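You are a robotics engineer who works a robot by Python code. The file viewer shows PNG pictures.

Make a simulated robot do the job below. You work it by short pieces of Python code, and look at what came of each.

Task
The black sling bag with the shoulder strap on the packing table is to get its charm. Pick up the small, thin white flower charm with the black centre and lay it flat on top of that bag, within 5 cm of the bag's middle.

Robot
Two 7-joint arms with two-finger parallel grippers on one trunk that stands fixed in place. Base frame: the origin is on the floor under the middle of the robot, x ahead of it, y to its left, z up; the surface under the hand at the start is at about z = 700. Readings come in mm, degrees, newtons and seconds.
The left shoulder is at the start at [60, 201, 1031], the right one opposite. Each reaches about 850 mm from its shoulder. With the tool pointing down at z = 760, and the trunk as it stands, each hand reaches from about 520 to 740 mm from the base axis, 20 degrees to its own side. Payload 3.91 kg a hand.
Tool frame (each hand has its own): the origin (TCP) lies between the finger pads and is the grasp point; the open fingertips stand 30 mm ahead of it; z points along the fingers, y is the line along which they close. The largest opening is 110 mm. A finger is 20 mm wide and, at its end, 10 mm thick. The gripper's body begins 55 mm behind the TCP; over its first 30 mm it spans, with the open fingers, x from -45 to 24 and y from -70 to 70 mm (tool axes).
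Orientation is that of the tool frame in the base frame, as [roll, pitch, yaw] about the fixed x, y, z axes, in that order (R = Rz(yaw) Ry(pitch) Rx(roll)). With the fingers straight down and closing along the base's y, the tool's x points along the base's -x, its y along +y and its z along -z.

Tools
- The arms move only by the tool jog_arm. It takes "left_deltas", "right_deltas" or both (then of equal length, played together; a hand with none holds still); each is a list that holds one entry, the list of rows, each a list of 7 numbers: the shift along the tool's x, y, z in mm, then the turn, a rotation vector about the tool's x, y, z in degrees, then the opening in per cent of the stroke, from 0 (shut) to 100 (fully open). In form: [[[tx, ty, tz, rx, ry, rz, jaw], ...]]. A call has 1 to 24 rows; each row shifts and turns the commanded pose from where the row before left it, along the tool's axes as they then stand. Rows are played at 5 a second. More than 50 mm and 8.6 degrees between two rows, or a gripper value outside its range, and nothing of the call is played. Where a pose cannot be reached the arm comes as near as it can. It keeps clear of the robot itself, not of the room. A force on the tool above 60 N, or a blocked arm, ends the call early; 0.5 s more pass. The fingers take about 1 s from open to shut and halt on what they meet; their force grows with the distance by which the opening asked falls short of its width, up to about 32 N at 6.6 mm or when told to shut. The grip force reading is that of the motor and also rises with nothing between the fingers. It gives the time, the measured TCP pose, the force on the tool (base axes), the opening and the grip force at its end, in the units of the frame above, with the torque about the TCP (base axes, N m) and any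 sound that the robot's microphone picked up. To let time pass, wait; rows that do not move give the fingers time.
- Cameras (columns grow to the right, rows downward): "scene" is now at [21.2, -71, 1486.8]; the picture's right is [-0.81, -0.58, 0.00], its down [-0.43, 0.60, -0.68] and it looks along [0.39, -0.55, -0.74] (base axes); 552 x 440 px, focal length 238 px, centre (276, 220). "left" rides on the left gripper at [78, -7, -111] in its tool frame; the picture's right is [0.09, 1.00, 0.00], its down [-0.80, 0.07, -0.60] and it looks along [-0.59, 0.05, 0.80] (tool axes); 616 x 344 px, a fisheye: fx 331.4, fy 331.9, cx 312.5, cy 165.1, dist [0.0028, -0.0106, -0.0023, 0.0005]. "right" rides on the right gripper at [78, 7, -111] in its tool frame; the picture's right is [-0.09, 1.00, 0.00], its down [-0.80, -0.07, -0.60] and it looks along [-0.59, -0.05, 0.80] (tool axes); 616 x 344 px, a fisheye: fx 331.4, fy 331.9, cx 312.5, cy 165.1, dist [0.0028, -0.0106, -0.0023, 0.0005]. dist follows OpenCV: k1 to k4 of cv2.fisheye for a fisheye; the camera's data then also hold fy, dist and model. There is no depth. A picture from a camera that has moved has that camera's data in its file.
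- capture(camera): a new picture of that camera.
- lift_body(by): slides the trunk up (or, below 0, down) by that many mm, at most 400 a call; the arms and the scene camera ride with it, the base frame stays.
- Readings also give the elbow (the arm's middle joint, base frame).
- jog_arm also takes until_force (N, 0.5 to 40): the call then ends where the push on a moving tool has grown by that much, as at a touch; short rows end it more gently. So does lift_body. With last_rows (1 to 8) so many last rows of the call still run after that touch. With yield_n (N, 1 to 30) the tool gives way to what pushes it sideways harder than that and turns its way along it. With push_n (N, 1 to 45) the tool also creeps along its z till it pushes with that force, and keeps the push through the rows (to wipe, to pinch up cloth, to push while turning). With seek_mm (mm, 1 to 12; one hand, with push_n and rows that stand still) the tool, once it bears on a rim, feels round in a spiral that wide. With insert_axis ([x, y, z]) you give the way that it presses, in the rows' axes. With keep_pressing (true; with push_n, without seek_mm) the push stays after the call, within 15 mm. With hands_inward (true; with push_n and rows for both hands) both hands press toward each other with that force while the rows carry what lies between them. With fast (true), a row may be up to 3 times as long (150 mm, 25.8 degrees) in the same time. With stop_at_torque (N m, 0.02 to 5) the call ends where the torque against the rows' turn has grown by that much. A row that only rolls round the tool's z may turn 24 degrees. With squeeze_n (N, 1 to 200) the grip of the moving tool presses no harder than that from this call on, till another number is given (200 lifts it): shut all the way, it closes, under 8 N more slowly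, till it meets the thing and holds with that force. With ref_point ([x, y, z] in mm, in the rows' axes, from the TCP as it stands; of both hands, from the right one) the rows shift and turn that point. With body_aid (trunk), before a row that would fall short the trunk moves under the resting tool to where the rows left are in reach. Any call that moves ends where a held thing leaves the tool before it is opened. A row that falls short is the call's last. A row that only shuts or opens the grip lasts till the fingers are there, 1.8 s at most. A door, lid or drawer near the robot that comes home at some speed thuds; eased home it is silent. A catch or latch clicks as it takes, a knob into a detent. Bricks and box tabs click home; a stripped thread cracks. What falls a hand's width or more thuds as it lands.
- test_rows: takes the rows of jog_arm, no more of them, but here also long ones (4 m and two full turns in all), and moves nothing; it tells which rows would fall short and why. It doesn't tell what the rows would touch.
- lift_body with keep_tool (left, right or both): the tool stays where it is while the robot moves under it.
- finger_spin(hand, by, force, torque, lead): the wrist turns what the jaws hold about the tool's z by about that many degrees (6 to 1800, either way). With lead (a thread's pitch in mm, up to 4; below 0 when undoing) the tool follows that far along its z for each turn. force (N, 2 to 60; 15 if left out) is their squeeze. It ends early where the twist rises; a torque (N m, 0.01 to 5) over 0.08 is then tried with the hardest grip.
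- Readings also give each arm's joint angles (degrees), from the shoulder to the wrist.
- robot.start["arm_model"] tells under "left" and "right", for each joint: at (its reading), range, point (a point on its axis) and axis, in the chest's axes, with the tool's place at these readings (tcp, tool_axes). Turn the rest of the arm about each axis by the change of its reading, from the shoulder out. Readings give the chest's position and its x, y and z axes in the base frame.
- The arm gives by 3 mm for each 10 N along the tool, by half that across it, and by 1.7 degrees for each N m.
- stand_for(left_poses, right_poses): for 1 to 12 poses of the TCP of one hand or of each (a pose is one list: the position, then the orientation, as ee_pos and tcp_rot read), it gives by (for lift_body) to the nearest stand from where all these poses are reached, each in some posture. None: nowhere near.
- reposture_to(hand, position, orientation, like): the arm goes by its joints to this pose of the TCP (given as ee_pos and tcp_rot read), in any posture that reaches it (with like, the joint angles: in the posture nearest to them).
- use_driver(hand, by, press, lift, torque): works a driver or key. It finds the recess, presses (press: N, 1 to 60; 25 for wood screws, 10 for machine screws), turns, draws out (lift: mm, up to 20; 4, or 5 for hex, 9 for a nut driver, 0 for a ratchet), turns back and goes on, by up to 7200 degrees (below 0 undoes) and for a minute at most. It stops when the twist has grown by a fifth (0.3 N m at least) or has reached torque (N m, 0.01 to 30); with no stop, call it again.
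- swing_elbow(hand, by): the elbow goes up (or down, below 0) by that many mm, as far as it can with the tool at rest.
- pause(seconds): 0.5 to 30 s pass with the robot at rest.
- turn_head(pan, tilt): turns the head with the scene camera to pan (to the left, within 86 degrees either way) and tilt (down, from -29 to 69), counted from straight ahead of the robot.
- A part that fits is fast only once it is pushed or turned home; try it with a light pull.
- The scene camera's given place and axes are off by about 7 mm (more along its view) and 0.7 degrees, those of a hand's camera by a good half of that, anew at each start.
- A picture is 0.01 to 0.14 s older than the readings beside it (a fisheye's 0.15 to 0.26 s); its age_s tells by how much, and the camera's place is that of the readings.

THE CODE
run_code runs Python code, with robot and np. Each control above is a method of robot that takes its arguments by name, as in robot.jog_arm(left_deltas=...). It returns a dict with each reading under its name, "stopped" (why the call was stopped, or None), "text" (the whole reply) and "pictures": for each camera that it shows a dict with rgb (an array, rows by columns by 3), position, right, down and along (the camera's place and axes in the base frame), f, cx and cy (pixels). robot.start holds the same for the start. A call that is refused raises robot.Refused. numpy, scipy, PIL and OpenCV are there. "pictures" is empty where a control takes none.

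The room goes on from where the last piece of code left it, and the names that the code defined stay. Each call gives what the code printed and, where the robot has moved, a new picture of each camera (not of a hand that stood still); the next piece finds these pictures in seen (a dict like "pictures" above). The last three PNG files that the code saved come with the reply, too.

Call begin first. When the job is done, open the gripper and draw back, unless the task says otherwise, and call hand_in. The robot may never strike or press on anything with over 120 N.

Request:
begin()

```text
The code runs in /workdir/runs/start0.
time_s: 0.0
left_ee_pos: [439.6, -77.2, 908.4]
left_tcp_rot: [179.8, 0.0, -180.0]
left_force: [-0.3, -0.9, 0.4]
left_moment: [-0.01, 0.03, -0.01]
left_gripper_width: 110.0
left_finger_force: 0.0
left_joint angles: [-42.2, 51.4, -7.2, 85.8, -12.4, 55.9, 45.2]
left_elbow: [257.5, 106.8, 1292.2]
right_ee_pos: [69.6, -586.8, 959.7]
right_tcp_rot: [179.9, -0.2, 180.0]
right_force: [-0.1, -0.2, -0.6]
right_moment: [-0.02, 0.01, 0.0]
right_gripper_width: 110.0
right_finger_force: 0.2
right_joint angles: [80.3, 2.3, -8.5, 102.6, -0.1, 55.0, -88.7]
right_elbow: [62.7, -331.1, 1345.2]
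trunk travel left (down, up): [-475.0, 115.0]
chest position: [2.0, -1.5, 1030.3]
chest axes: [[1.0, 0.0002, -0.0011], [-0.0002, 1.0, 0.0015], [0.0011, -0.0015, 1.0]]
head pan, tilt: [-54.3, 47.4]
at 0 s; pictures: scene, right, left
```

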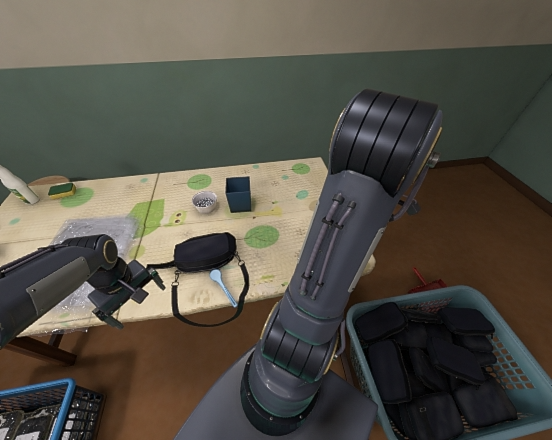

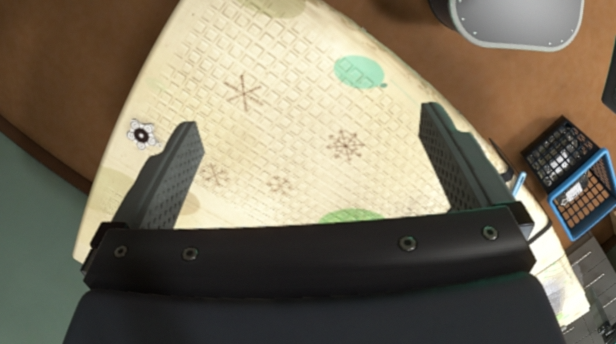

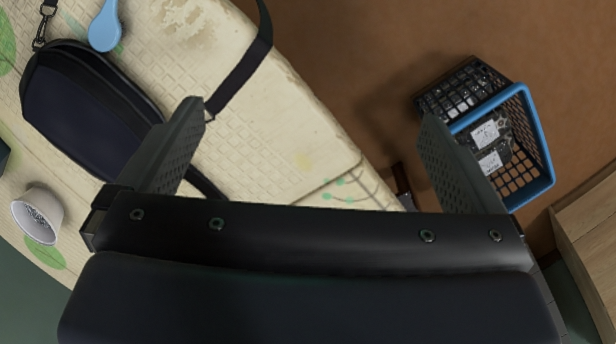

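```python
import cv2, numpy as np
from PIL import Image
from scipy.spatial.transform import Rotation as Rot
S=robot.start
print(S.keys())
for k,p in S['pictures'].items():
    print(k,{a:b for a,b in p.items() if a!='rgb'})
def ray(p,u,v):
    if p.get('model') and 'fish' in str(p.get('model')):
        K=np.array([[p['f'],0,p['cx']],[0,p['fy'],p['cy']],[0,0,1.]])
        x,y=cv2.fisheye.undistortPoints(np.array([[[u,v]]],float),K,np.array(p['dist'],float))[0,0]
    else:
        x,y=(u-p['cx'])/p['f'],(v-p['cy'])/p['f']
    d=x*np.array(p['right'])+y*np.array(p['down'])+np.array(p['along'])
    return np.array(p['position'],float),d/np.linalg.norm(d)
def hit(p,u,v,z):
    o,d=ray(p,u,v); return o+d*(z-o[2])/d[2]
def proj(p,X):
    q=np.array(X,float)-np.array(p['position']); c=np.array([q@np.array(p['right']),q@np.array(p['down']),q@np.array(p['along'])])
    if p.get('model') and 'fish' in str(p.get('model')):
        K=np.array([[p['f'],0,p['cx']],[0,p['fy'],p['cy']],[0,0,1.]])
        return cv2.fisheye.projectPoints(c.reshape(1,1,3),np.zeros(3),np.zeros(3),K,np.array(p['dist'],float))[0][0,0]
    return np.array([p['cx']+p['f']*c[0]/c[2],p['cy']+p['f']*c[1]/c[2]])
def crop(p,box,s,name):
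    im=Image.fromarray(p['rgb']).crop(box); im=im.resize((im.width*s,im.height*s),Image.LANCZOS); im.save(name)
P=S['pictures']
print('charm',hit(P['right'],141,134,700))
print('bag',hit(P['scene'],205,250,740), hit(P['left'],85,110,740))
crop(P['scene'],(100,140,400,340),4,'a.png')
crop(P['right'],(80,80,230,190),6,'b.png')
print(S['arm_model'])
```

```text
dict_keys(['stopped', 'text', 'time_s', 'left_ee_pos', 'left_tcp_rot', 'left_force', 'left_moment', 'left_gripper_width', 'left_finger_force', 'left_joint angles', 'left_elbow', 'right_ee_pos', 'right_tcp_rot', 'right_force', 'right_moment', 'right_gripper_width', 'right_finger_force', 'right_joint angles', 'right_elbow', 'trunk travel left (down, up)', 'chest position', 'chest axes', 'head pan, tilt', 'pictures', 'arm_model'])
scene {'position': array([  21.2,  -71. , 1486.8]), 'right': array([-0.8116, -0.5842,  0.    ]), 'down': array([-0.431 ,  0.5988, -0.6751]), 'along': array([ 0.3944, -0.5479, -0.7378]), 'f': 237.6, 'cx': 276.0, 'cy': 220.0, 'age_s': 0.125}
right {'position': array([  -9.4, -579.4, 1070.7]), 'right': array([0.0886, 0.996 , 0.0012]), 'down': array([ 0.8018, -0.072 ,  0.5933]), 'along': array([ 0.5911, -0.0516, -0.805 ]), 'f': 331.4, 'cx': 312.5, 'cy': 165.1, 'fy': 331.9, 'dist': array([ 0.0028, -0.0106, -0.0023,  0.0005]), 'model': 'fisheye', 'age_s': 0.186}
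left {'position': array([ 361.4,  -86. , 1022.1]), 'right': array([-0.0886,  0.9961,  0.0016]), 'down': array([0.8014, 0.0704, 0.5939]), 'along': array([ 0.5914,  0.0539, -0.8045]), 'f': 331.4, 'cx': 312.5, 'cy': 165.1, 'fy': 331.9, 'dist': array([ 0.0028, -0.0106, -0.0023,  0.0005]), 'model': 'fisheye', 'age_s': 0.195}
charm [ 186.2266446  -841.51842101  700.        ]
bag [ 549.74578418 -341.14374583  740.        ] [ 515.07091658 -326.26193975  740.        ]
{'left': {'at': [-42.22, 51.45, -7.21, 85.8, -12.37, 55.88, 45.23], 'range': [[-129.0, 129.0], [-84.0, 118.0], [-147.0, 147.0], [2.0, 152.0], [-164.0, 164.0], [-115.0, 115.0], [-172.0, 172.0]], 'point': [[59.0, 147.5, -151.1], [58.9, 203.0, 0.0], [117.5, 174.7, 77.7], [254.3, 108.7, 259.1], [312.6, 49.9, 203.3], [436.5, -75.0, 84.7], [436.6, -75.1, 14.7]], 'axis': [[-0.001, 0.3443, 0.9389], [0.6723, 0.6953, -0.2542], [-0.5783, 0.2788, -0.7667], [0.6089, 0.773, -0.1782], [-0.5839, 0.5888, 0.559], [0.7098, 0.7044, -0.0006], [-0.0012, 0.0021, 1.0]], 'slides': [False, False, False, False, False, False, False], 'tcp': [436.8, -75.4, -120.3], 'tool_axes': [[-1.0, -0.0001, -0.0012], [-0.0001, 1.0, -0.0021], [0.0012, -0.0021, -1.0]]}, 'right': {'at': [80.31, 2.3, -8.54, 102.6, -0.09, 55.04, -88.75], 'range': [[-129.0, 129.0], [-84.0, 118.0], [-147.0, 147.0], [2.0, 152.0], [-164.0, 164.0], [-115.0, 115.0], [-172.0, 172.0]], 'point': [[59.0, -144.9, -150.7], [58.9, -199.9, 0.6], [59.5, -238.2, 94.4], [60.8, -327.8, 313.5], [62.7, -409.7, 256.4], [66.6, -583.8, 135.2], [66.7, -583.9, 65.2]], 'axis': [[0.001, 0.3415, -0.9399], [0.9857, 0.1582, 0.0585], [0.0057, -0.3784, 0.9256], [0.9998, 0.021, 0.0024], [0.0186, -0.8205, -0.5713], [0.9998, 0.0219, 0.001], [0.0011, -0.002, -1.0]], 'slides': [False, False, False, False, False, False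, False], 'tcp': [66.8, -584.2, -69.8], 'tool_axes': [[-1.0, -0.0001, -0.0011], [-0.0001, 1.0, -0.002], [0.0011, -0.002, -1.0]]}}
at 0 s; pictures: a.png, b.png
```

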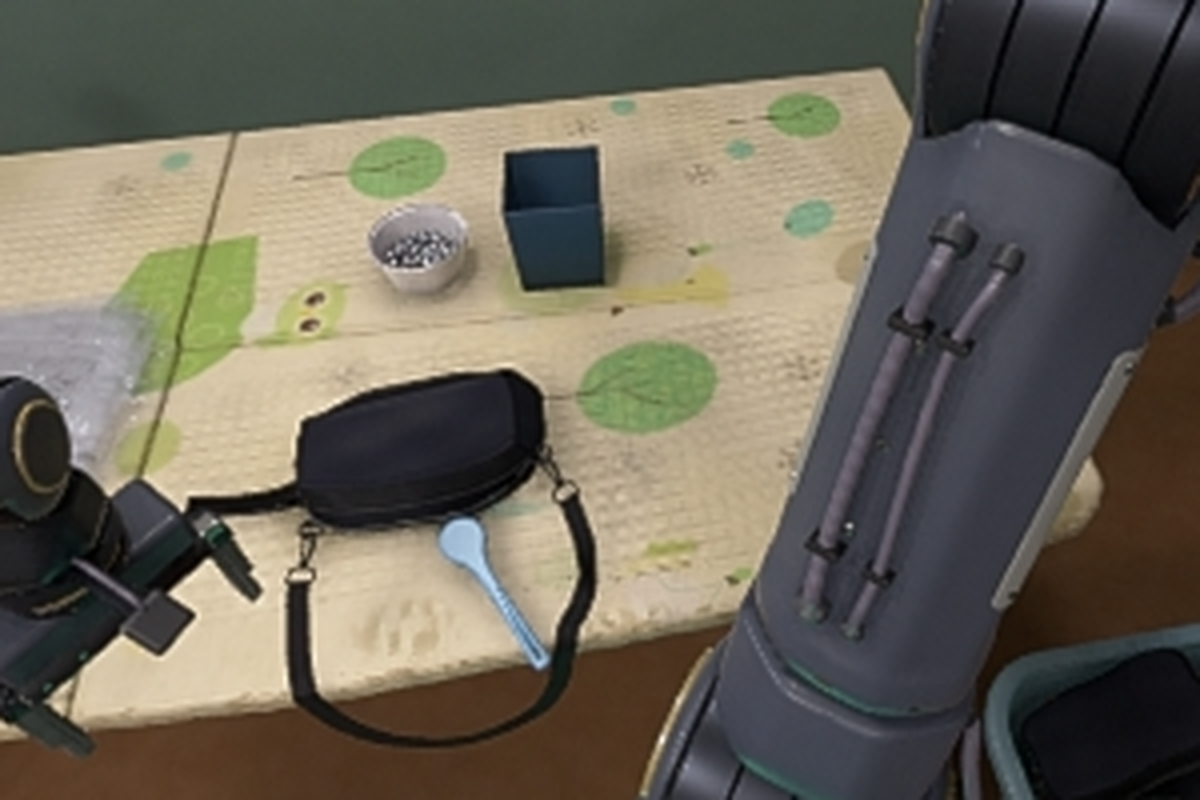

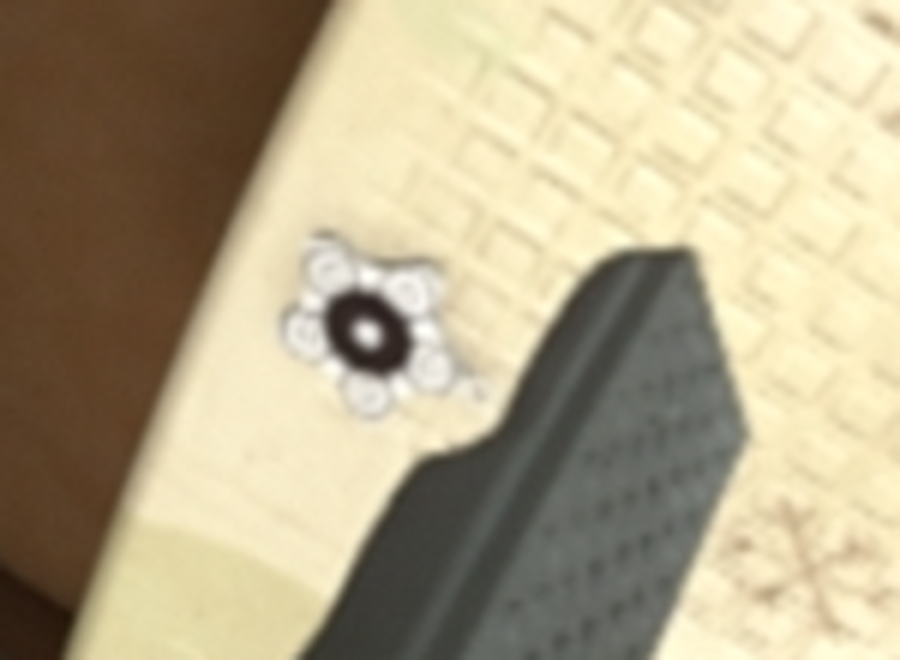

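```python
last=S
def R_of(rpy): return Rot.from_euler('xyz',rpy,degrees=True)
def pose(hand,r=None):
    r=r or last
    return np.array(r[hand+'_ee_pos'],float),R_of(r[hand+'_tcp_rot'])
def rows_to(p0,R0,p1,R1,jaw,step=30,ang=6,n=None):
    p1=np.array(p1,float)
    rv=(R0.inv()*R1).as_rotvec()
    if n is None: n=int(max(1,np.ceil(np.linalg.norm(p1-p0)/step),np.ceil(np.degrees(np.linalg.norm(rv))/ang)))
    rows=[]
    for i in range(n):
        Ri=R0*Rot.from_rotvec(rv*i/n)
        rows.append(list(map(float,Ri.inv().apply((p1-p0)/n)))+list(map(float,np.degrees(rv/n)))+[jaw])
    return rows
def show(r,hand='right'):
    print('stopped',r['stopped'],{k[len(hand)+1:]:r[k] for k in r if k.startswith(hand+'_')},r.get('chest position'))
def move(hand,p1,R1,jaw,step=30,ang=6,**kw):
    global last
    p0,R0=pose(hand)
    rows=rows_to(p0,R0,p1,R1,jaw,step,ang)
    for i in range(0,len(rows),24):
        last=robot.jog_arm(**{hand+'_deltas':[rows[i:i+24]]},**kw)
        if last['stopped']: break
    show(last,hand)
    return last
def Rdown(yaw,lean=0,leandir=0):
    R=R_of([180,0,yaw])
    if lean:
        a=np.radians(leandir); ax=np.array([np.sin(a),-np.cos(a),0])
        R=Rot.from_rotvec(ax*np.radians(lean))*R
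    return R
print(Rdown(90,10,-90).apply([0,0,1]))
for lean in (0,5,10,15):
    R=Rdown(100,lean,-80)
    print(lean,robot.stand_for(right_poses=[[186,-841,732]+list(R.as_euler('xyz',degrees=True))])['text'])
last=robot.turn_head(pan=-75,tilt=45)
print(last['text'])
```

```text
[ 1.24900090e-16 -1.73648178e-01 -9.84807753e-01]
0 by: None
5 by: None
10 by: -100.0
15 by: -100.0
time_s: 1.2
left_ee_pos: [440.0, -77.4, 908.7]
left_tcp_rot: [179.8, 0.0, -180.0]
left_force: [0.1, -0.9, 0.8]
left_moment: [-0.02, 0.01, 0.02]
left_gripper_width: 110.0
left_finger_force: 0.1
left_joint angles: [-42.2, 51.5, -7.2, 85.6, -12.4, 56.1, 45.2]
left_elbow: [257.5, 106.8, 1292.2]
right_ee_pos: [69.8, -586.9, 959.8]
right_tcp_rot: [179.9, -0.2, 180.0]
right_force: [0.0, 0.1, -1.0]
right_moment: [-0.01, 0.03, -0.02]
right_gripper_width: 110.0
right_finger_force: 0.1
right_joint angles: [80.2, 2.3, -8.5, 102.5, -0.2, 55.2, -88.6]
right_elbow: [62.7, -331.1, 1345.2]
trunk travel left (down, up): [-475.0, 115.0]
chest position: [2.0, -1.6, 1030.3]
chest axes: [[1.0, 0.0, -0.0011], [0.0, 1.0, 0.0015], [0.0011, -0.0015, 1.0]]
head pan, tilt: [-74.9, 45.1]
at 1 s; pictures: scene
```

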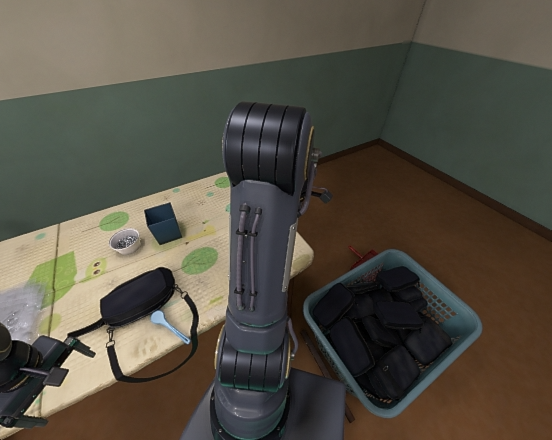

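```python
P0=S['pictures']
p0,R0=pose('right')
R1=Rdown(105)
rows=rows_to(p0,R0,[165,-720,900],R1,100)
print(len(rows),robot.test_rows(right_deltas=[rows])['text'])
r=move('right',[165,-720,900],R1,100)
```

```text
13 every row is in reach
stopped None {'ee_pos': [163.9, -717.6, 899.8], 'tcp_rot': [179.9, 0.1, 104.7], 'force': [1.4, -0.6, -0.3], 'moment': [-0.02, -0.01, -0.01], 'gripper_width': 110.0, 'finger_force': 0.1, 'joint angles': [67.2, 29.1, -16.5, 70.9, 5.5, 61.0, -6.9], 'elbow': [120.5, -443.9, 1257.3]} [2.3, -1.9, 1030.3]
at 5 s; pictures: scene, right
```

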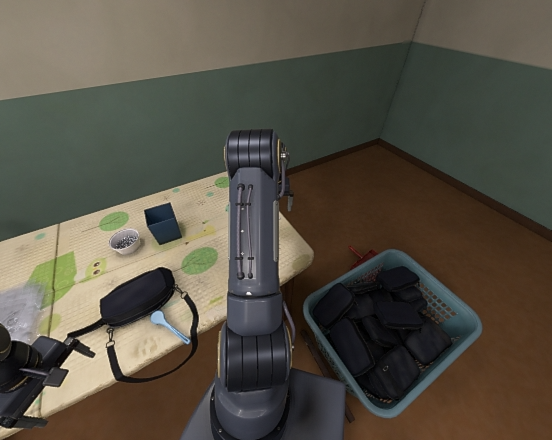

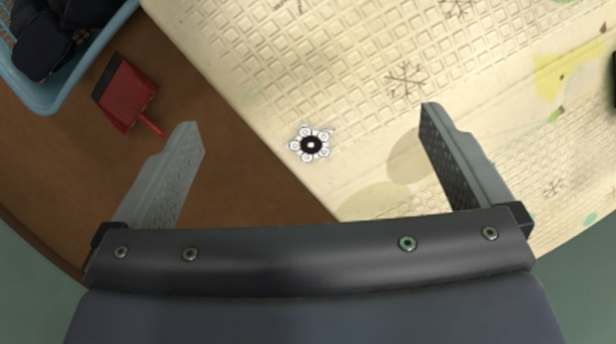

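```python
P1=dict(seen)
def tri(obs):
    A=np.zeros((3,3));b=np.zeros(3);rs=[]
    for p,u,v in obs:
        o,d=ray(p,u,v);M=np.eye(3)-np.outer(d,d);A+=M;b+=M@o;rs.append((o,M))
    X=np.linalg.solve(A,b)
    return X,[float(np.linalg.norm(M@(X-o))) for o,M in rs]
def centre(p,u,v,r=12):
    g=p['rgb'].astype(float).mean(2)
    sub=g[v-r:v+r+1,u-r:u+r+1]
    m=(sub<100).astype(np.uint8)
    n,l,st,c=cv2.connectedComponentsWithStats(m)
    i=1+np.argmax(st[1:,4])
    from scipy.ndimage import binary_fill_holes
    mm=binary_fill_holes(l==i); ys,xs=np.nonzero(mm)
    return xs.mean()+u-r,ys.mean()+v-r
c0=centre(P0['right'],141,135);c1=centre(P1['right'],311,145)
print(c0,c1)
print(tri([(P0['right'],*c0),(P1['right'],*c1)]))
crop(P1['right'],(260,105,360,185),10,'a.png')
print(hit(P1['right'],*c1,700))
```

```text
(np.float64(140.6950354609929), np.float64(134.98581560283688)) (np.float64(310.38263665594855), np.float64(144.2926045016077))
(array([ 180.09336404, -831.44509585,  714.1201331 ]), [0.9924021985785069, 0.9924021985785454])
[ 181.66142905 -839.32352155  700.        ]
at 5 s; pictures: a.png
```

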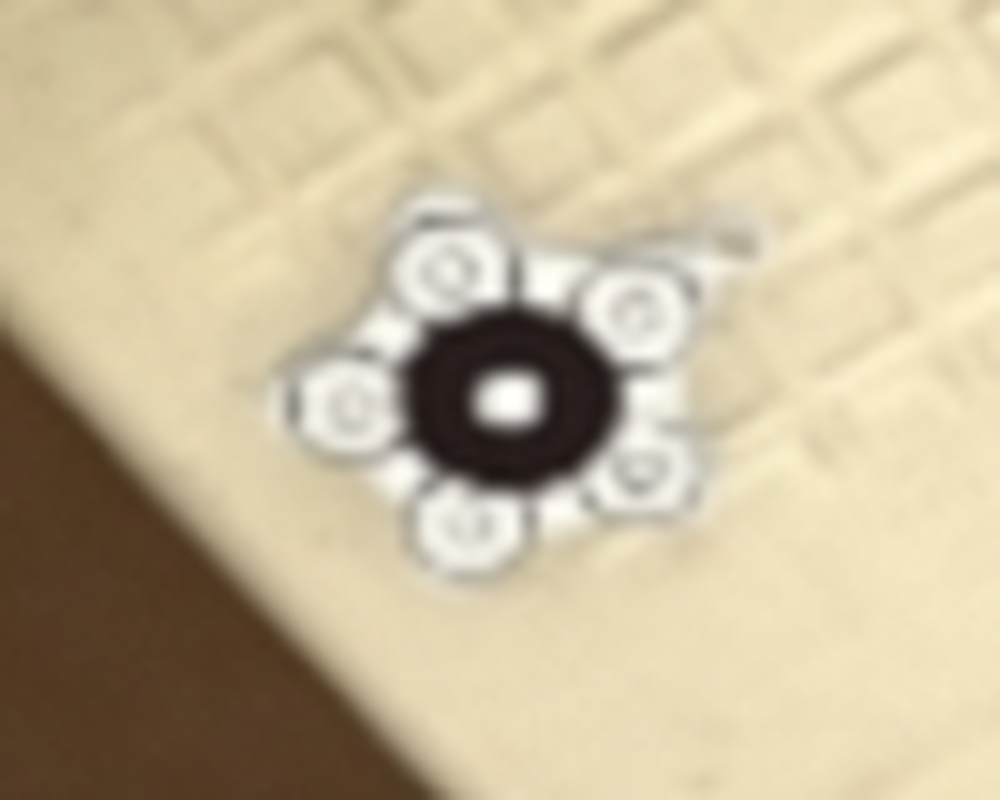

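```python
last=robot.lift_body(by=-80,keep_tool='both'); print(last['text'])
r=move('right',[230,-750,810],Rdown(105),100)
P2=robot.capture(camera='right')['pictures']['right']
r=move('right',[120,-780,810],Rdown(105),100)
P3=robot.capture(camera='right')['pictures']['right']
Image.fromarray(P2['rgb']).save('a.png')
print(proj(P2,[180,-833,710]),proj(P3,[180,-833,710]))
```

```text
time_s: 6.7
left_ee_pos: [437.7, -79.1, 909.8]
left_tcp_rot: [179.8, 0.0, -180.0]
left_force: [-0.4, 0.2, -0.2]
left_moment: [-0.01, 0.02, 0.02]
left_gripper_width: 110.0
left_finger_force: 0.1
left_joint angles: [-44.1, 45.2, -6.5, 80.4, -11.7, 67.8, 44.6]
left_elbow: [232.1, 124.2, 1233.1]
right_ee_pos: [162.2, -718.8, 900.9]
right_tcp_rot: [179.9, 0.2, 104.7]
right_force: [0.1, 0.7, 0.3]
right_moment: [0.0, -0.05, 0.01]
right_gripper_width: 110.0
right_finger_force: 0.0
right_joint angles: [66.6, 23.3, -16.0, 65.4, 3.2, 72.0, -5.5]
right_elbow: [113.4, -424.2, 1202.7]
trunk travel left (down, up): [-395.0, 195.0]
chest position: [0.9, -0.7, 953.1]
chest axes: [[1.0, 0.0, -0.0013], [0.0, 1.0, 0.0018], [0.0013, -0.0018, 1.0]]
head pan, tilt: [-74.9, 45.1]
stopped None {'ee_pos': [233.1, -749.8, 809.6], 'tcp_rot': [-180.0, -0.2, 105.2], 'force': [0.1, 0.2, 0.0], 'moment': [0.0, -0.02, 0.02], 'gripper_width': 110.0, 'finger_force': 0.1, 'joint angles': [63.5, 39.0, -14.9, 54.8, 4.2, 67.8, 0.2], 'elbow': [155.3, -467.7, 1134.6]} [1.1, -0.9, 953.2]
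stopped None {'ee_pos': [119.5, -778.8, 808.0], 'tcp_rot': [179.9, -0.2, 105.3], 'force': [-0.5, 0.6, 0.6], 'moment': [0.04, 0.02, 0.03], 'gripper_width': 110.0, 'finger_force': 0.0, 'joint angles': [77.0, 39.0, -13.9, 53.0, 8.2, 68.9, -13.3], 'elbow': [108.6, -482.9, 1129.2]} [0.9, -0.9, 953.2]
[228.43346468 160.41455731] [376.54677814 152.27168371]
at 9 s; pictures: scene, right, a.png
```

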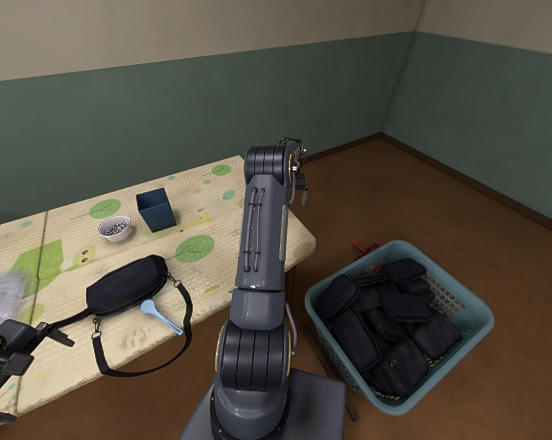

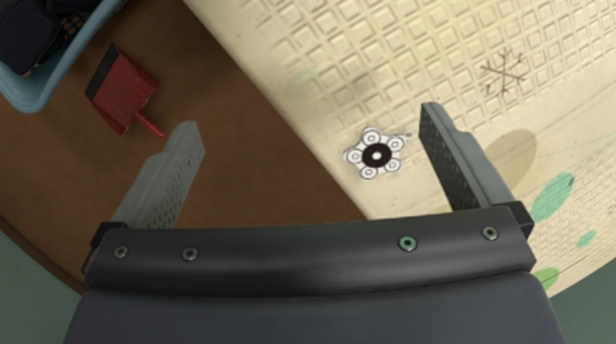

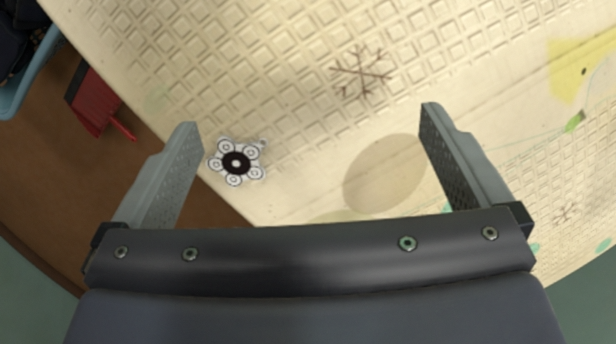

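```python
c2=centre(P2,236,163,17);c3=centre(P3,376,155,17)
print(c2,c3)
print(tri([(P2,*c2),(P3,*c3)]))
print(tri([(P0['right'],*c0),(P1['right'],*c1),(P2,*c2),(P3,*c3)]))
def ortho(p,cx,cy,z,half=60,s=8,name=None,grid=10):
    n=int(2*half*s)
    us,vs=np.meshgrid(np.arange(n),np.arange(n))
    X=np.stack([cx-half+us/s,cy+half-vs/s,np.full(us.shape,z)],-1).reshape(-1,3)
    q=X-p['position'];c=np.stack([q@p['right'],q@p['down'],q@p['along']],-1)
    if p.get('model'):
        K=np.array([[p['f'],0,p['cx']],[0,p['fy'],p['cy']],[0,0,1.]])
        uv=cv2.fisheye.projectPoints(c.reshape(-1,1,3),np.zeros(3),np.zeros(3),K,np.array(p['dist'],float))[0].reshape(n,n,2)
    else: uv=np.stack([p['cx']+p['f']*c[:,0]/c[:,2],p['cy']+p['f']*c[:,1]/c[:,2]],-1).reshape(n,n,2)
    im=cv2.remap(p['rgb'],uv[...,0].astype(np.float32),uv[...,1].astype(np.float32),cv2.INTER_CUBIC)
    for x in range(int(np.ceil((cx-half)/grid)*grid),int(cx+half),grid):
        u=int((x-cx+half)*s);cv2.line(im,(u,0),(u,12),(255,0,0),1);cv2.putText(im,str(x),(u-12,25),0,0.4,(255,0,0))
    for y in range(int(np.ceil((cy-half)/grid)*grid),int(cy+half),grid):
        v=int((cy+half-y)*s);cv2.line(im,(0,v),(12,v),(255,0,0),1);cv2.putText(im,str(y),(14,v+4),0,0.4,(255,0,0))
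    if name: Image.fromarray(im).save(name)
    return im
ortho(P2,180,-835,703,name='a.png');ortho(P3,180,-835,703,name='b.png')
crop(P3,(330,115,430,195),10,'c.png')
```

```text
(np.float64(235.75843694493784), np.float64(162.73712255772648)) (np.float64(376.2469352014011), np.float64(154.94570928196146))
(array([ 184.3726561 , -842.34204698,  699.28340759]), [0.04670693328223443, 0.04670693328236152])
(array([ 183.49438973, -838.52502619,  704.19809532]), [1.845920366735028, 2.696333065095881, 1.6603690357593368, 1.1123290399123804])
at 9 s; pictures: a.png, b.png, c.png
```

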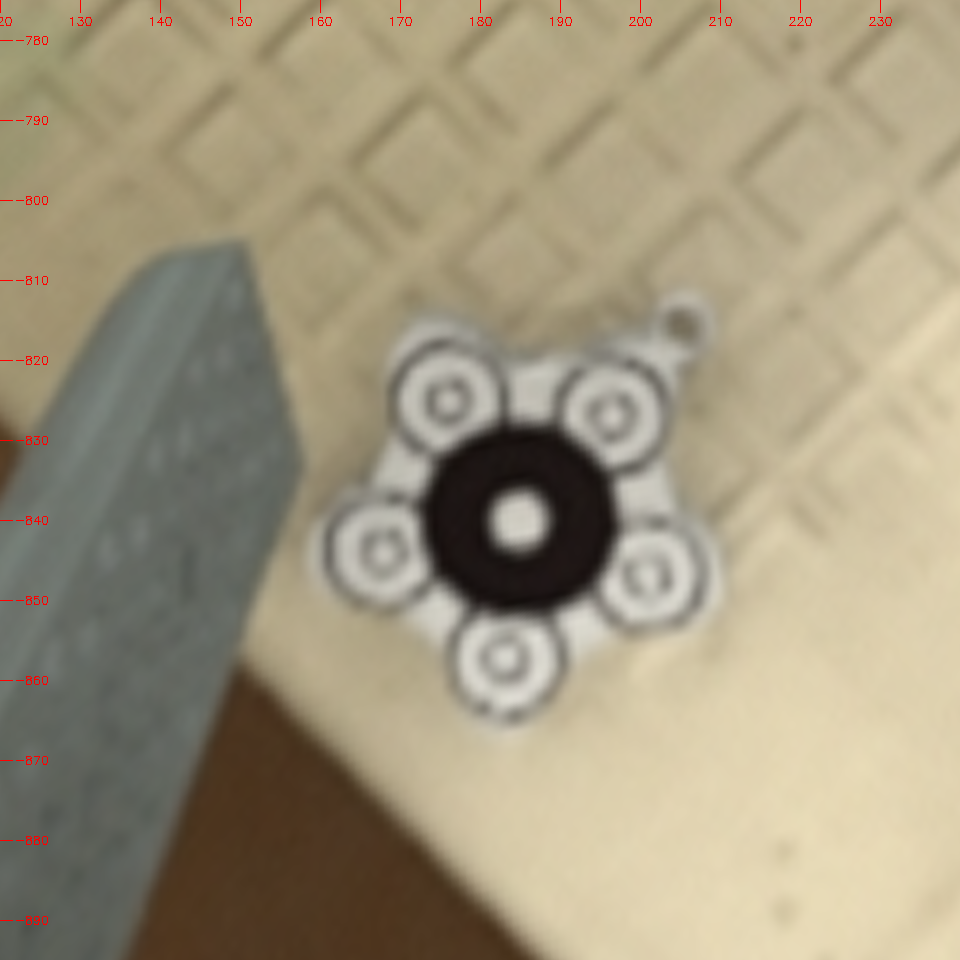

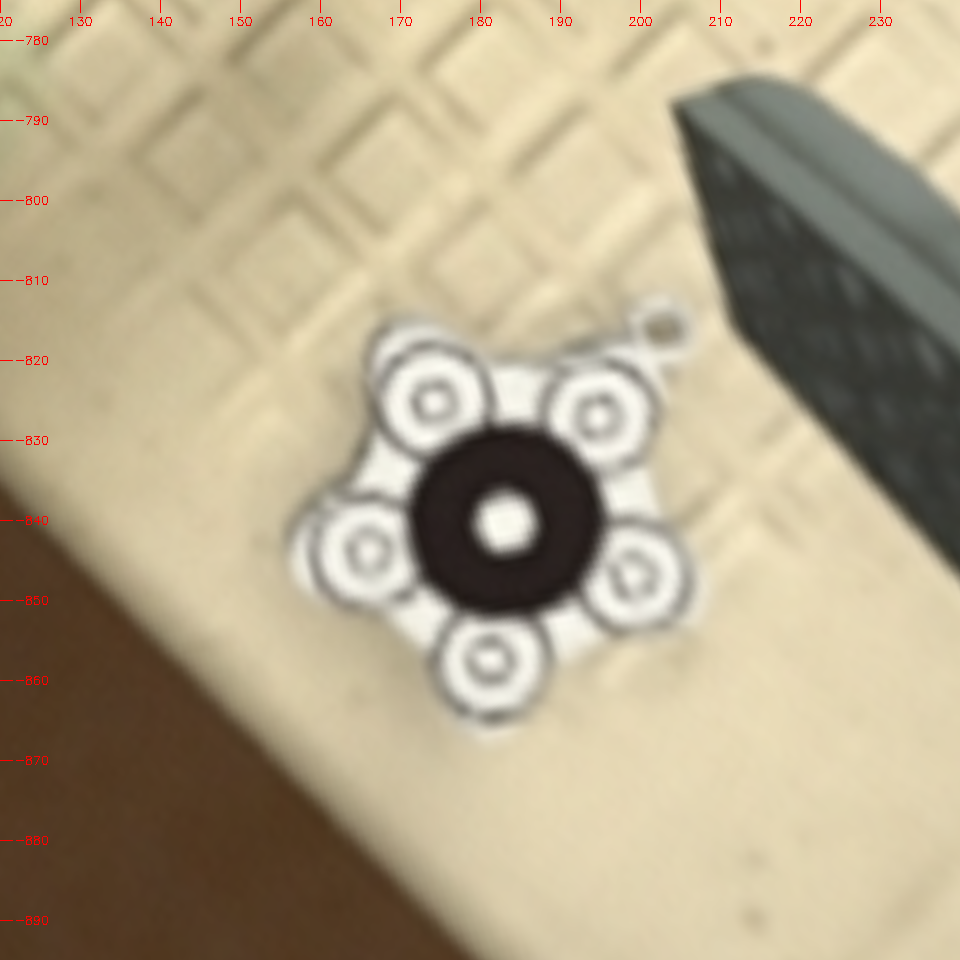

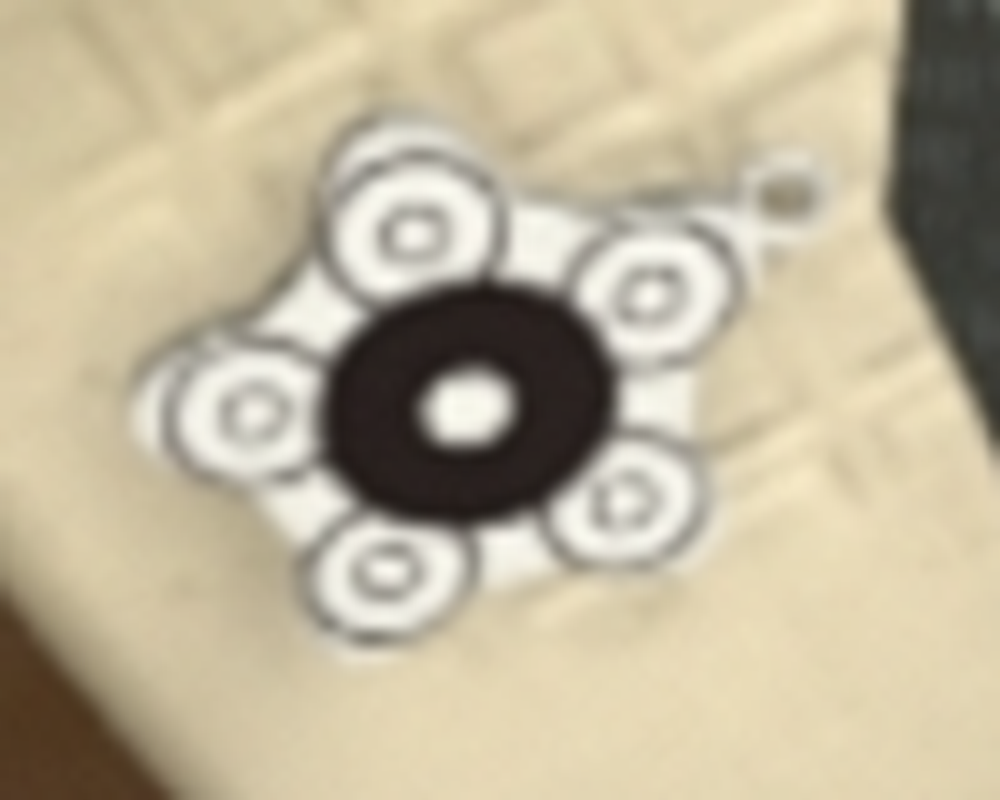

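```python
p0,R0=pose('right')
for lean in (0,2,3,4,5,6,7,8,10):
    R=Rdown(103,lean,283)
    tip=np.array([184,-841,701.]); tcp=tip-R.apply([0,0,30])
    rows=rows_to(p0,R0,tcp,R,70)
    print(lean,tcp.round(1),robot.test_rows(right_deltas=[rows])['text'])
```

```text
0 [ 184. -841.  731.] every row is in reach
2 [ 183.8 -840.   731. ] every row is in reach
3 [ 183.6 -839.5  731. ] every row is in reach
4 [ 183.5 -839.   730.9] every row is in reach
5 [ 183.4 -838.5  730.9] every row is in reach
6 [ 183.3 -837.9  730.8] every row is in reach
7 [ 183.2 -837.4  730.8] every row is in reach
8 [ 183.1 -836.9  730.7] every row is in reach
10 [ 182.8 -835.9  730.5] every row is in reach
at 9 s; pictures: scene
```

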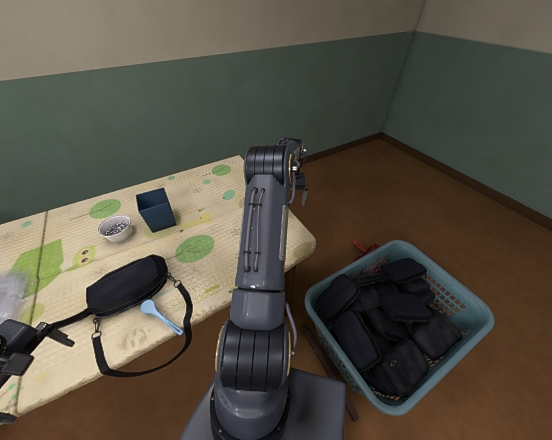

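```python
Rg=Rdown(103,4,283)
p,R=pose('right')
for sx in (10,-10):
    for sy in (-55,55):
        print(sx,sy,proj(P3,p+R.apply([sx,sy,30])))
tip=np.array([184,-841,735.])
r=move('right',tip-Rg.apply([0,0,30]),Rg,68,step=20)
P4=robot.capture(camera='right')['pictures']['right']
crop(P4,(200,70,430,220),5,'a.png')
crop(P3,(160,80,460,180),4,'b.png')
```

```text
10 -55 [201.94027614 114.09238691]
10 55 [423.83670508  96.41847657]
-10 -55 [211.50011023 147.20894856]
-10 55 [420.65406811 131.47228403]
stopped None {'ee_pos': [182.7, -840.6, 766.5], 'tcp_rot': [-179.8, 4.4, 102.7], 'force': [-0.4, 0.4, 0.9], 'moment': [-0.01, 0.0, 0.01], 'gripper_width': 74.9, 'finger_force': 0.1, 'joint angles': [75.1, 56.3, -14.1, 26.2, 8.9, 73.8, -4.0], 'elbow': [130.4, -519.5, 1033.7]} [1.0, -1.0, 953.2]
at 10 s; pictures: scene, right, a.png, b.png
```

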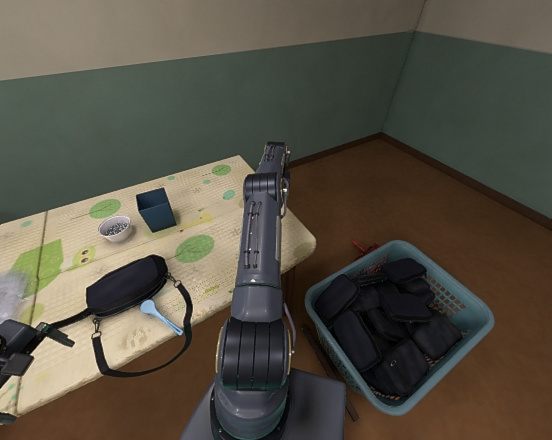

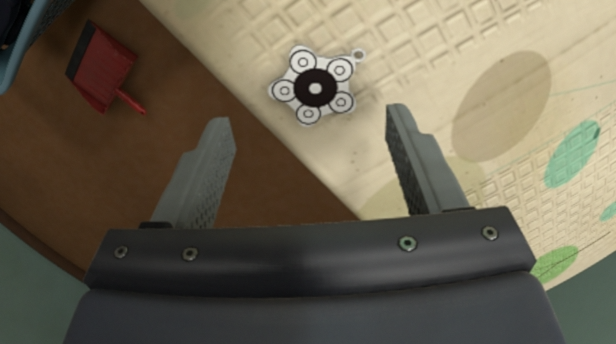

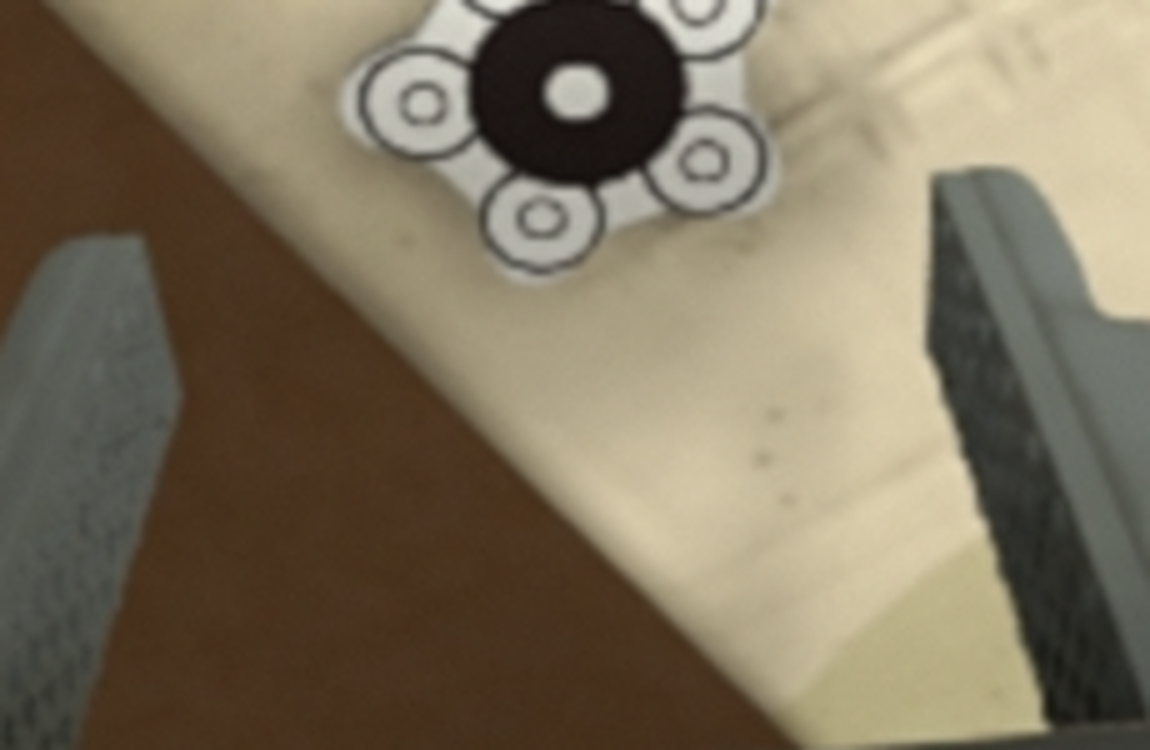

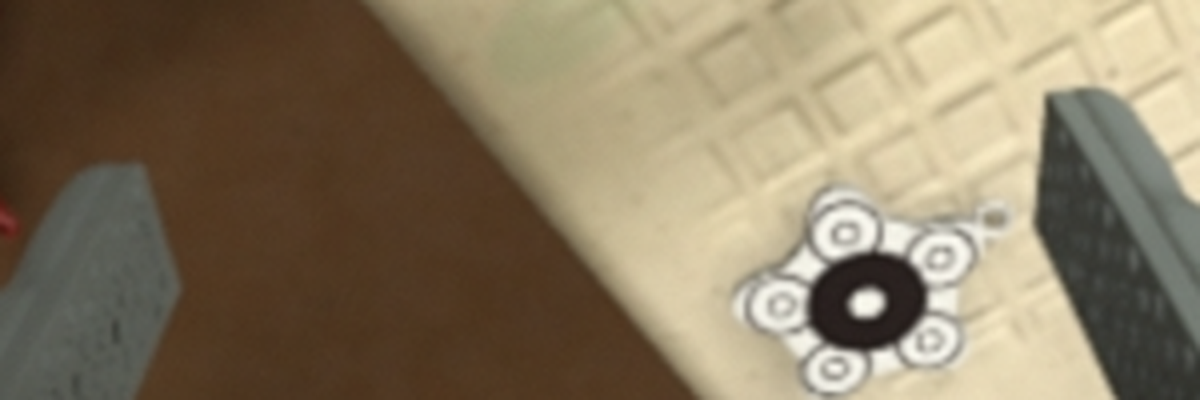

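```python
from scipy.optimize import least_squares
c4=centre(P4,315,88,25);print(c4,hit(P4,*c4,702))
def corr(p,x):
    B=np.stack([p['right'],p['down'],p['along']],1)
    q=dict(p);q['position']=p['position']+B@x[:3]
    B2=B@Rot.from_rotvec(np.radians(x[3:6])).as_matrix()
    q['right'],q['down'],q['along']=B2.T
    return q
views=[(P0['right'],c0),(P1['right'],c1),(P2,c2),(P3,c3),(P4,c4)]
pp,RR=pose('right')
w=last['right_gripper_width']/2
tips=[((10,-w,30),(228.3,116.8)),((-10,-w,30),(236,149)),((10,w,30),(386.3,104.5)),((-10,w,30),(385,139.5)),
      ((10,-55,30),(195.7,120.5)),((-10,-55,30),(204.5,151.5)),((10,55,30),(421,103)),((-10,55,30),(418.5,135))]
def res(x):
    out=[]
    for p,c in views: out+=list((proj(corr(p,x),x[6:9])-c)/1.0)
    for t,c in tips: out+=list((proj(corr(P4,x),pp+RR.apply(t))-c)/2)
    out+=list(x[:3]/3)+list(x[3:6]/0.4)
    return np.array(out)
s=least_squares(res,np.r_[np.zeros(6),184,-841,702]);print(s.x.round(2));print(s.fun.round(1))
XC=s.x[:6]
ortho(corr(P4,XC),184,-841,s.x[8],half=55,name='a.png')
```

```text
(np.float64(315.1553056921996), np.float64(88.31623330990864)) [ 185.08974206 -843.2105684   702.        ]
[ 1.1600e+00 -4.7900e+00  2.8000e-01 -4.6000e-01  2.7000e-01  7.0000e-02
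  1.8672e+02 -8.4112e+02  6.9663e+02]
[-0.9 -0.8  1.5  1.9  0.4  0.5 -0.3  0.6 -0.5 -1.9  0.4 -0.3  0.8  0.6
 -0.6 -0.5 -0.5 -0.3  0.1 -0.2  0.8  0.8 -0.3 -0.6 -0.6  0.9  0.4 -1.6
  0.1 -1.1  0.7  0.2]
at 10 s; pictures: a.png
```

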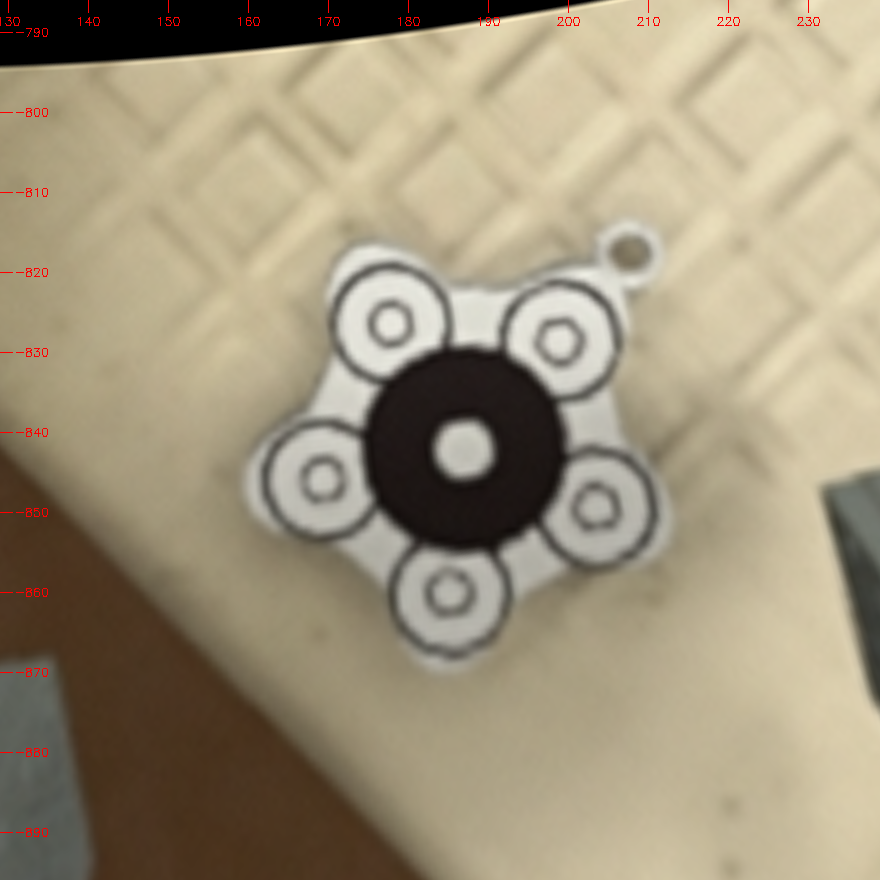

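```python
Rg=Rdown(103,3,283)
tip=np.array([186.8,-842,716.])
r=move('right',tip-Rg.apply([0,0,30]),Rg,66,step=10)
P5=robot.capture(camera='right')['pictures']['right']
c5=centre(P5,*proj(corr(P5,XC),[186.8,-842,699]).round().astype(int),28);print(c5,[hit(corr(P5,XC),*c5,z) for z in (697,700,703)])
crop(P5,(200,40,430,190),5,'a.png')
p,R=pose('right');print('tip',p+R.apply([0,0,30]))
```

```text
stopped None {'ee_pos': [185.1, -840.8, 746.0], 'tcp_rot': [179.8, 3.2, 103.2], 'force': [0.4, 0.4, -0.3], 'moment': [-0.01, -0.04, 0.01], 'gripper_width': 72.8, 'finger_force': 0.0, 'joint angles': [75.7, 59.9, -13.6, 22.3, 9.2, 75.3, -4.1], 'elbow': [132.3, -527.4, 1016.5]} [1.0, -1.1, 953.2]
Traceback (most recent call last):
  File "code10", line 6, in <module>
    c5=centre(P5,*proj(corr(P5,XC),[186.8,-842,699]).round().astype(int),28);print(c5,[hit(corr(P5,XC),*c5,z) for z in (697,700,703)])
  File "code4", line 14, in centre
    i=1+np.argmax(st[1:,4])
        ~~~~~~~~~^^^^^^^^^^
ValueError: attempt to get argmax of an empty sequence
at 12 s; pictures: scene, right
```

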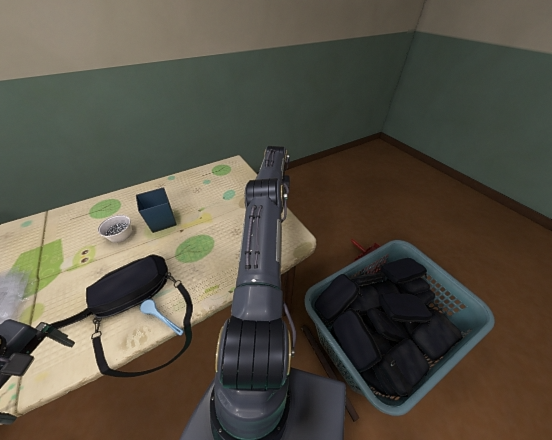

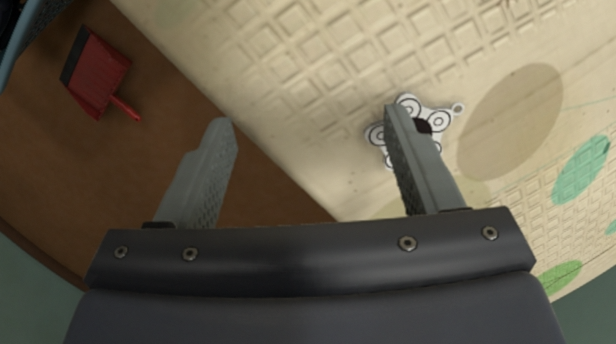

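```python
print(last['text'])
crop(P5,(330,60,500,200),6,'b.png')
tip=np.array([186.8,-842,745.])
r=move('right',tip-Rg.apply([0,0,30]),Rg,66,step=15)
tip=np.array([235,-825,745.])
r=move('right',tip-Rg.apply([0,0,30]),Rg,66,step=20)
last=robot.pause(seconds=1.5)
P6=robot.capture(camera='right')['pictures']['right']
ortho(corr(P6,XC),230,-835,698,half=60,name='a.png')
```

```text
time_s: 11.6
left_ee_pos: [439.7, -77.7, 908.9]
left_tcp_rot: [179.8, 0.0, -180.0]
left_force: [0.3, 0.1, -0.1]
left_moment: [-0.01, 0.06, 0.02]
left_gripper_width: 110.0
left_finger_force: 0.1
left_joint angles: [-44.0, 45.2, -6.5, 80.5, -11.7, 67.7, 44.6]
left_elbow: [233.2, 128.4, 1234.5]
right_ee_pos: [185.1, -840.8, 746.0]
right_tcp_rot: [179.8, 3.2, 103.2]
right_force: [0.4, 0.4, -0.3]
right_moment: [-0.01, -0.04, 0.01]
right_gripper_width: 72.8
right_finger_force: 0.0
right_joint angles: [75.7, 59.9, -13.6, 22.3, 9.2, 75.3, -4.1]
right_elbow: [132.3, -527.4, 1016.5]
right joints allow a turn about the tool's z of: [180.0, -170.0]
trunk travel left (down, up): [-395.0, 195.0]
chest position: [1.0, -1.1, 953.2]
chest axes: [[1.0, 0.0, -0.0014], [0.0, 1.0, 0.0022], [0.0014, -0.0022, 1.0]]
head pan, tilt: [-74.9, 45.1]
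stopped None {'ee_pos': [188.0, -840.5, 774.7], 'tcp_rot': [179.9, 3.0, 102.7], 'force': [-0.1, 0.6, -0.2], 'moment': [0.02, 0.02, -0.02], 'gripper_width': 72.8, 'finger_force': 0.1, 'joint angles': [75.4, 58.0, -13.8, 20.9, 9.0, 78.7, -3.2], 'elbow': [131.7, -522.1, 1026.3]} [1.0, -1.1, 953.2]
stopped None {'ee_pos': [233.0, -823.0, 774.9], 'tcp_rot': [-179.7, 2.9, 103.2], 'force': [0.7, -0.2, 0.3], 'moment': [-0.01, -0.04, 0.0], 'gripper_width': 72.8, 'finger_force': 0.1, 'joint angles': [69.6, 55.7, -15.0, 26.5, 7.3, 76.0, 0.7], 'elbow': [158.3, -513.7, 1040.0]} [1.1, -1.1, 953.2]
at 15 s; pictures: scene, right, b.png, a.png
```

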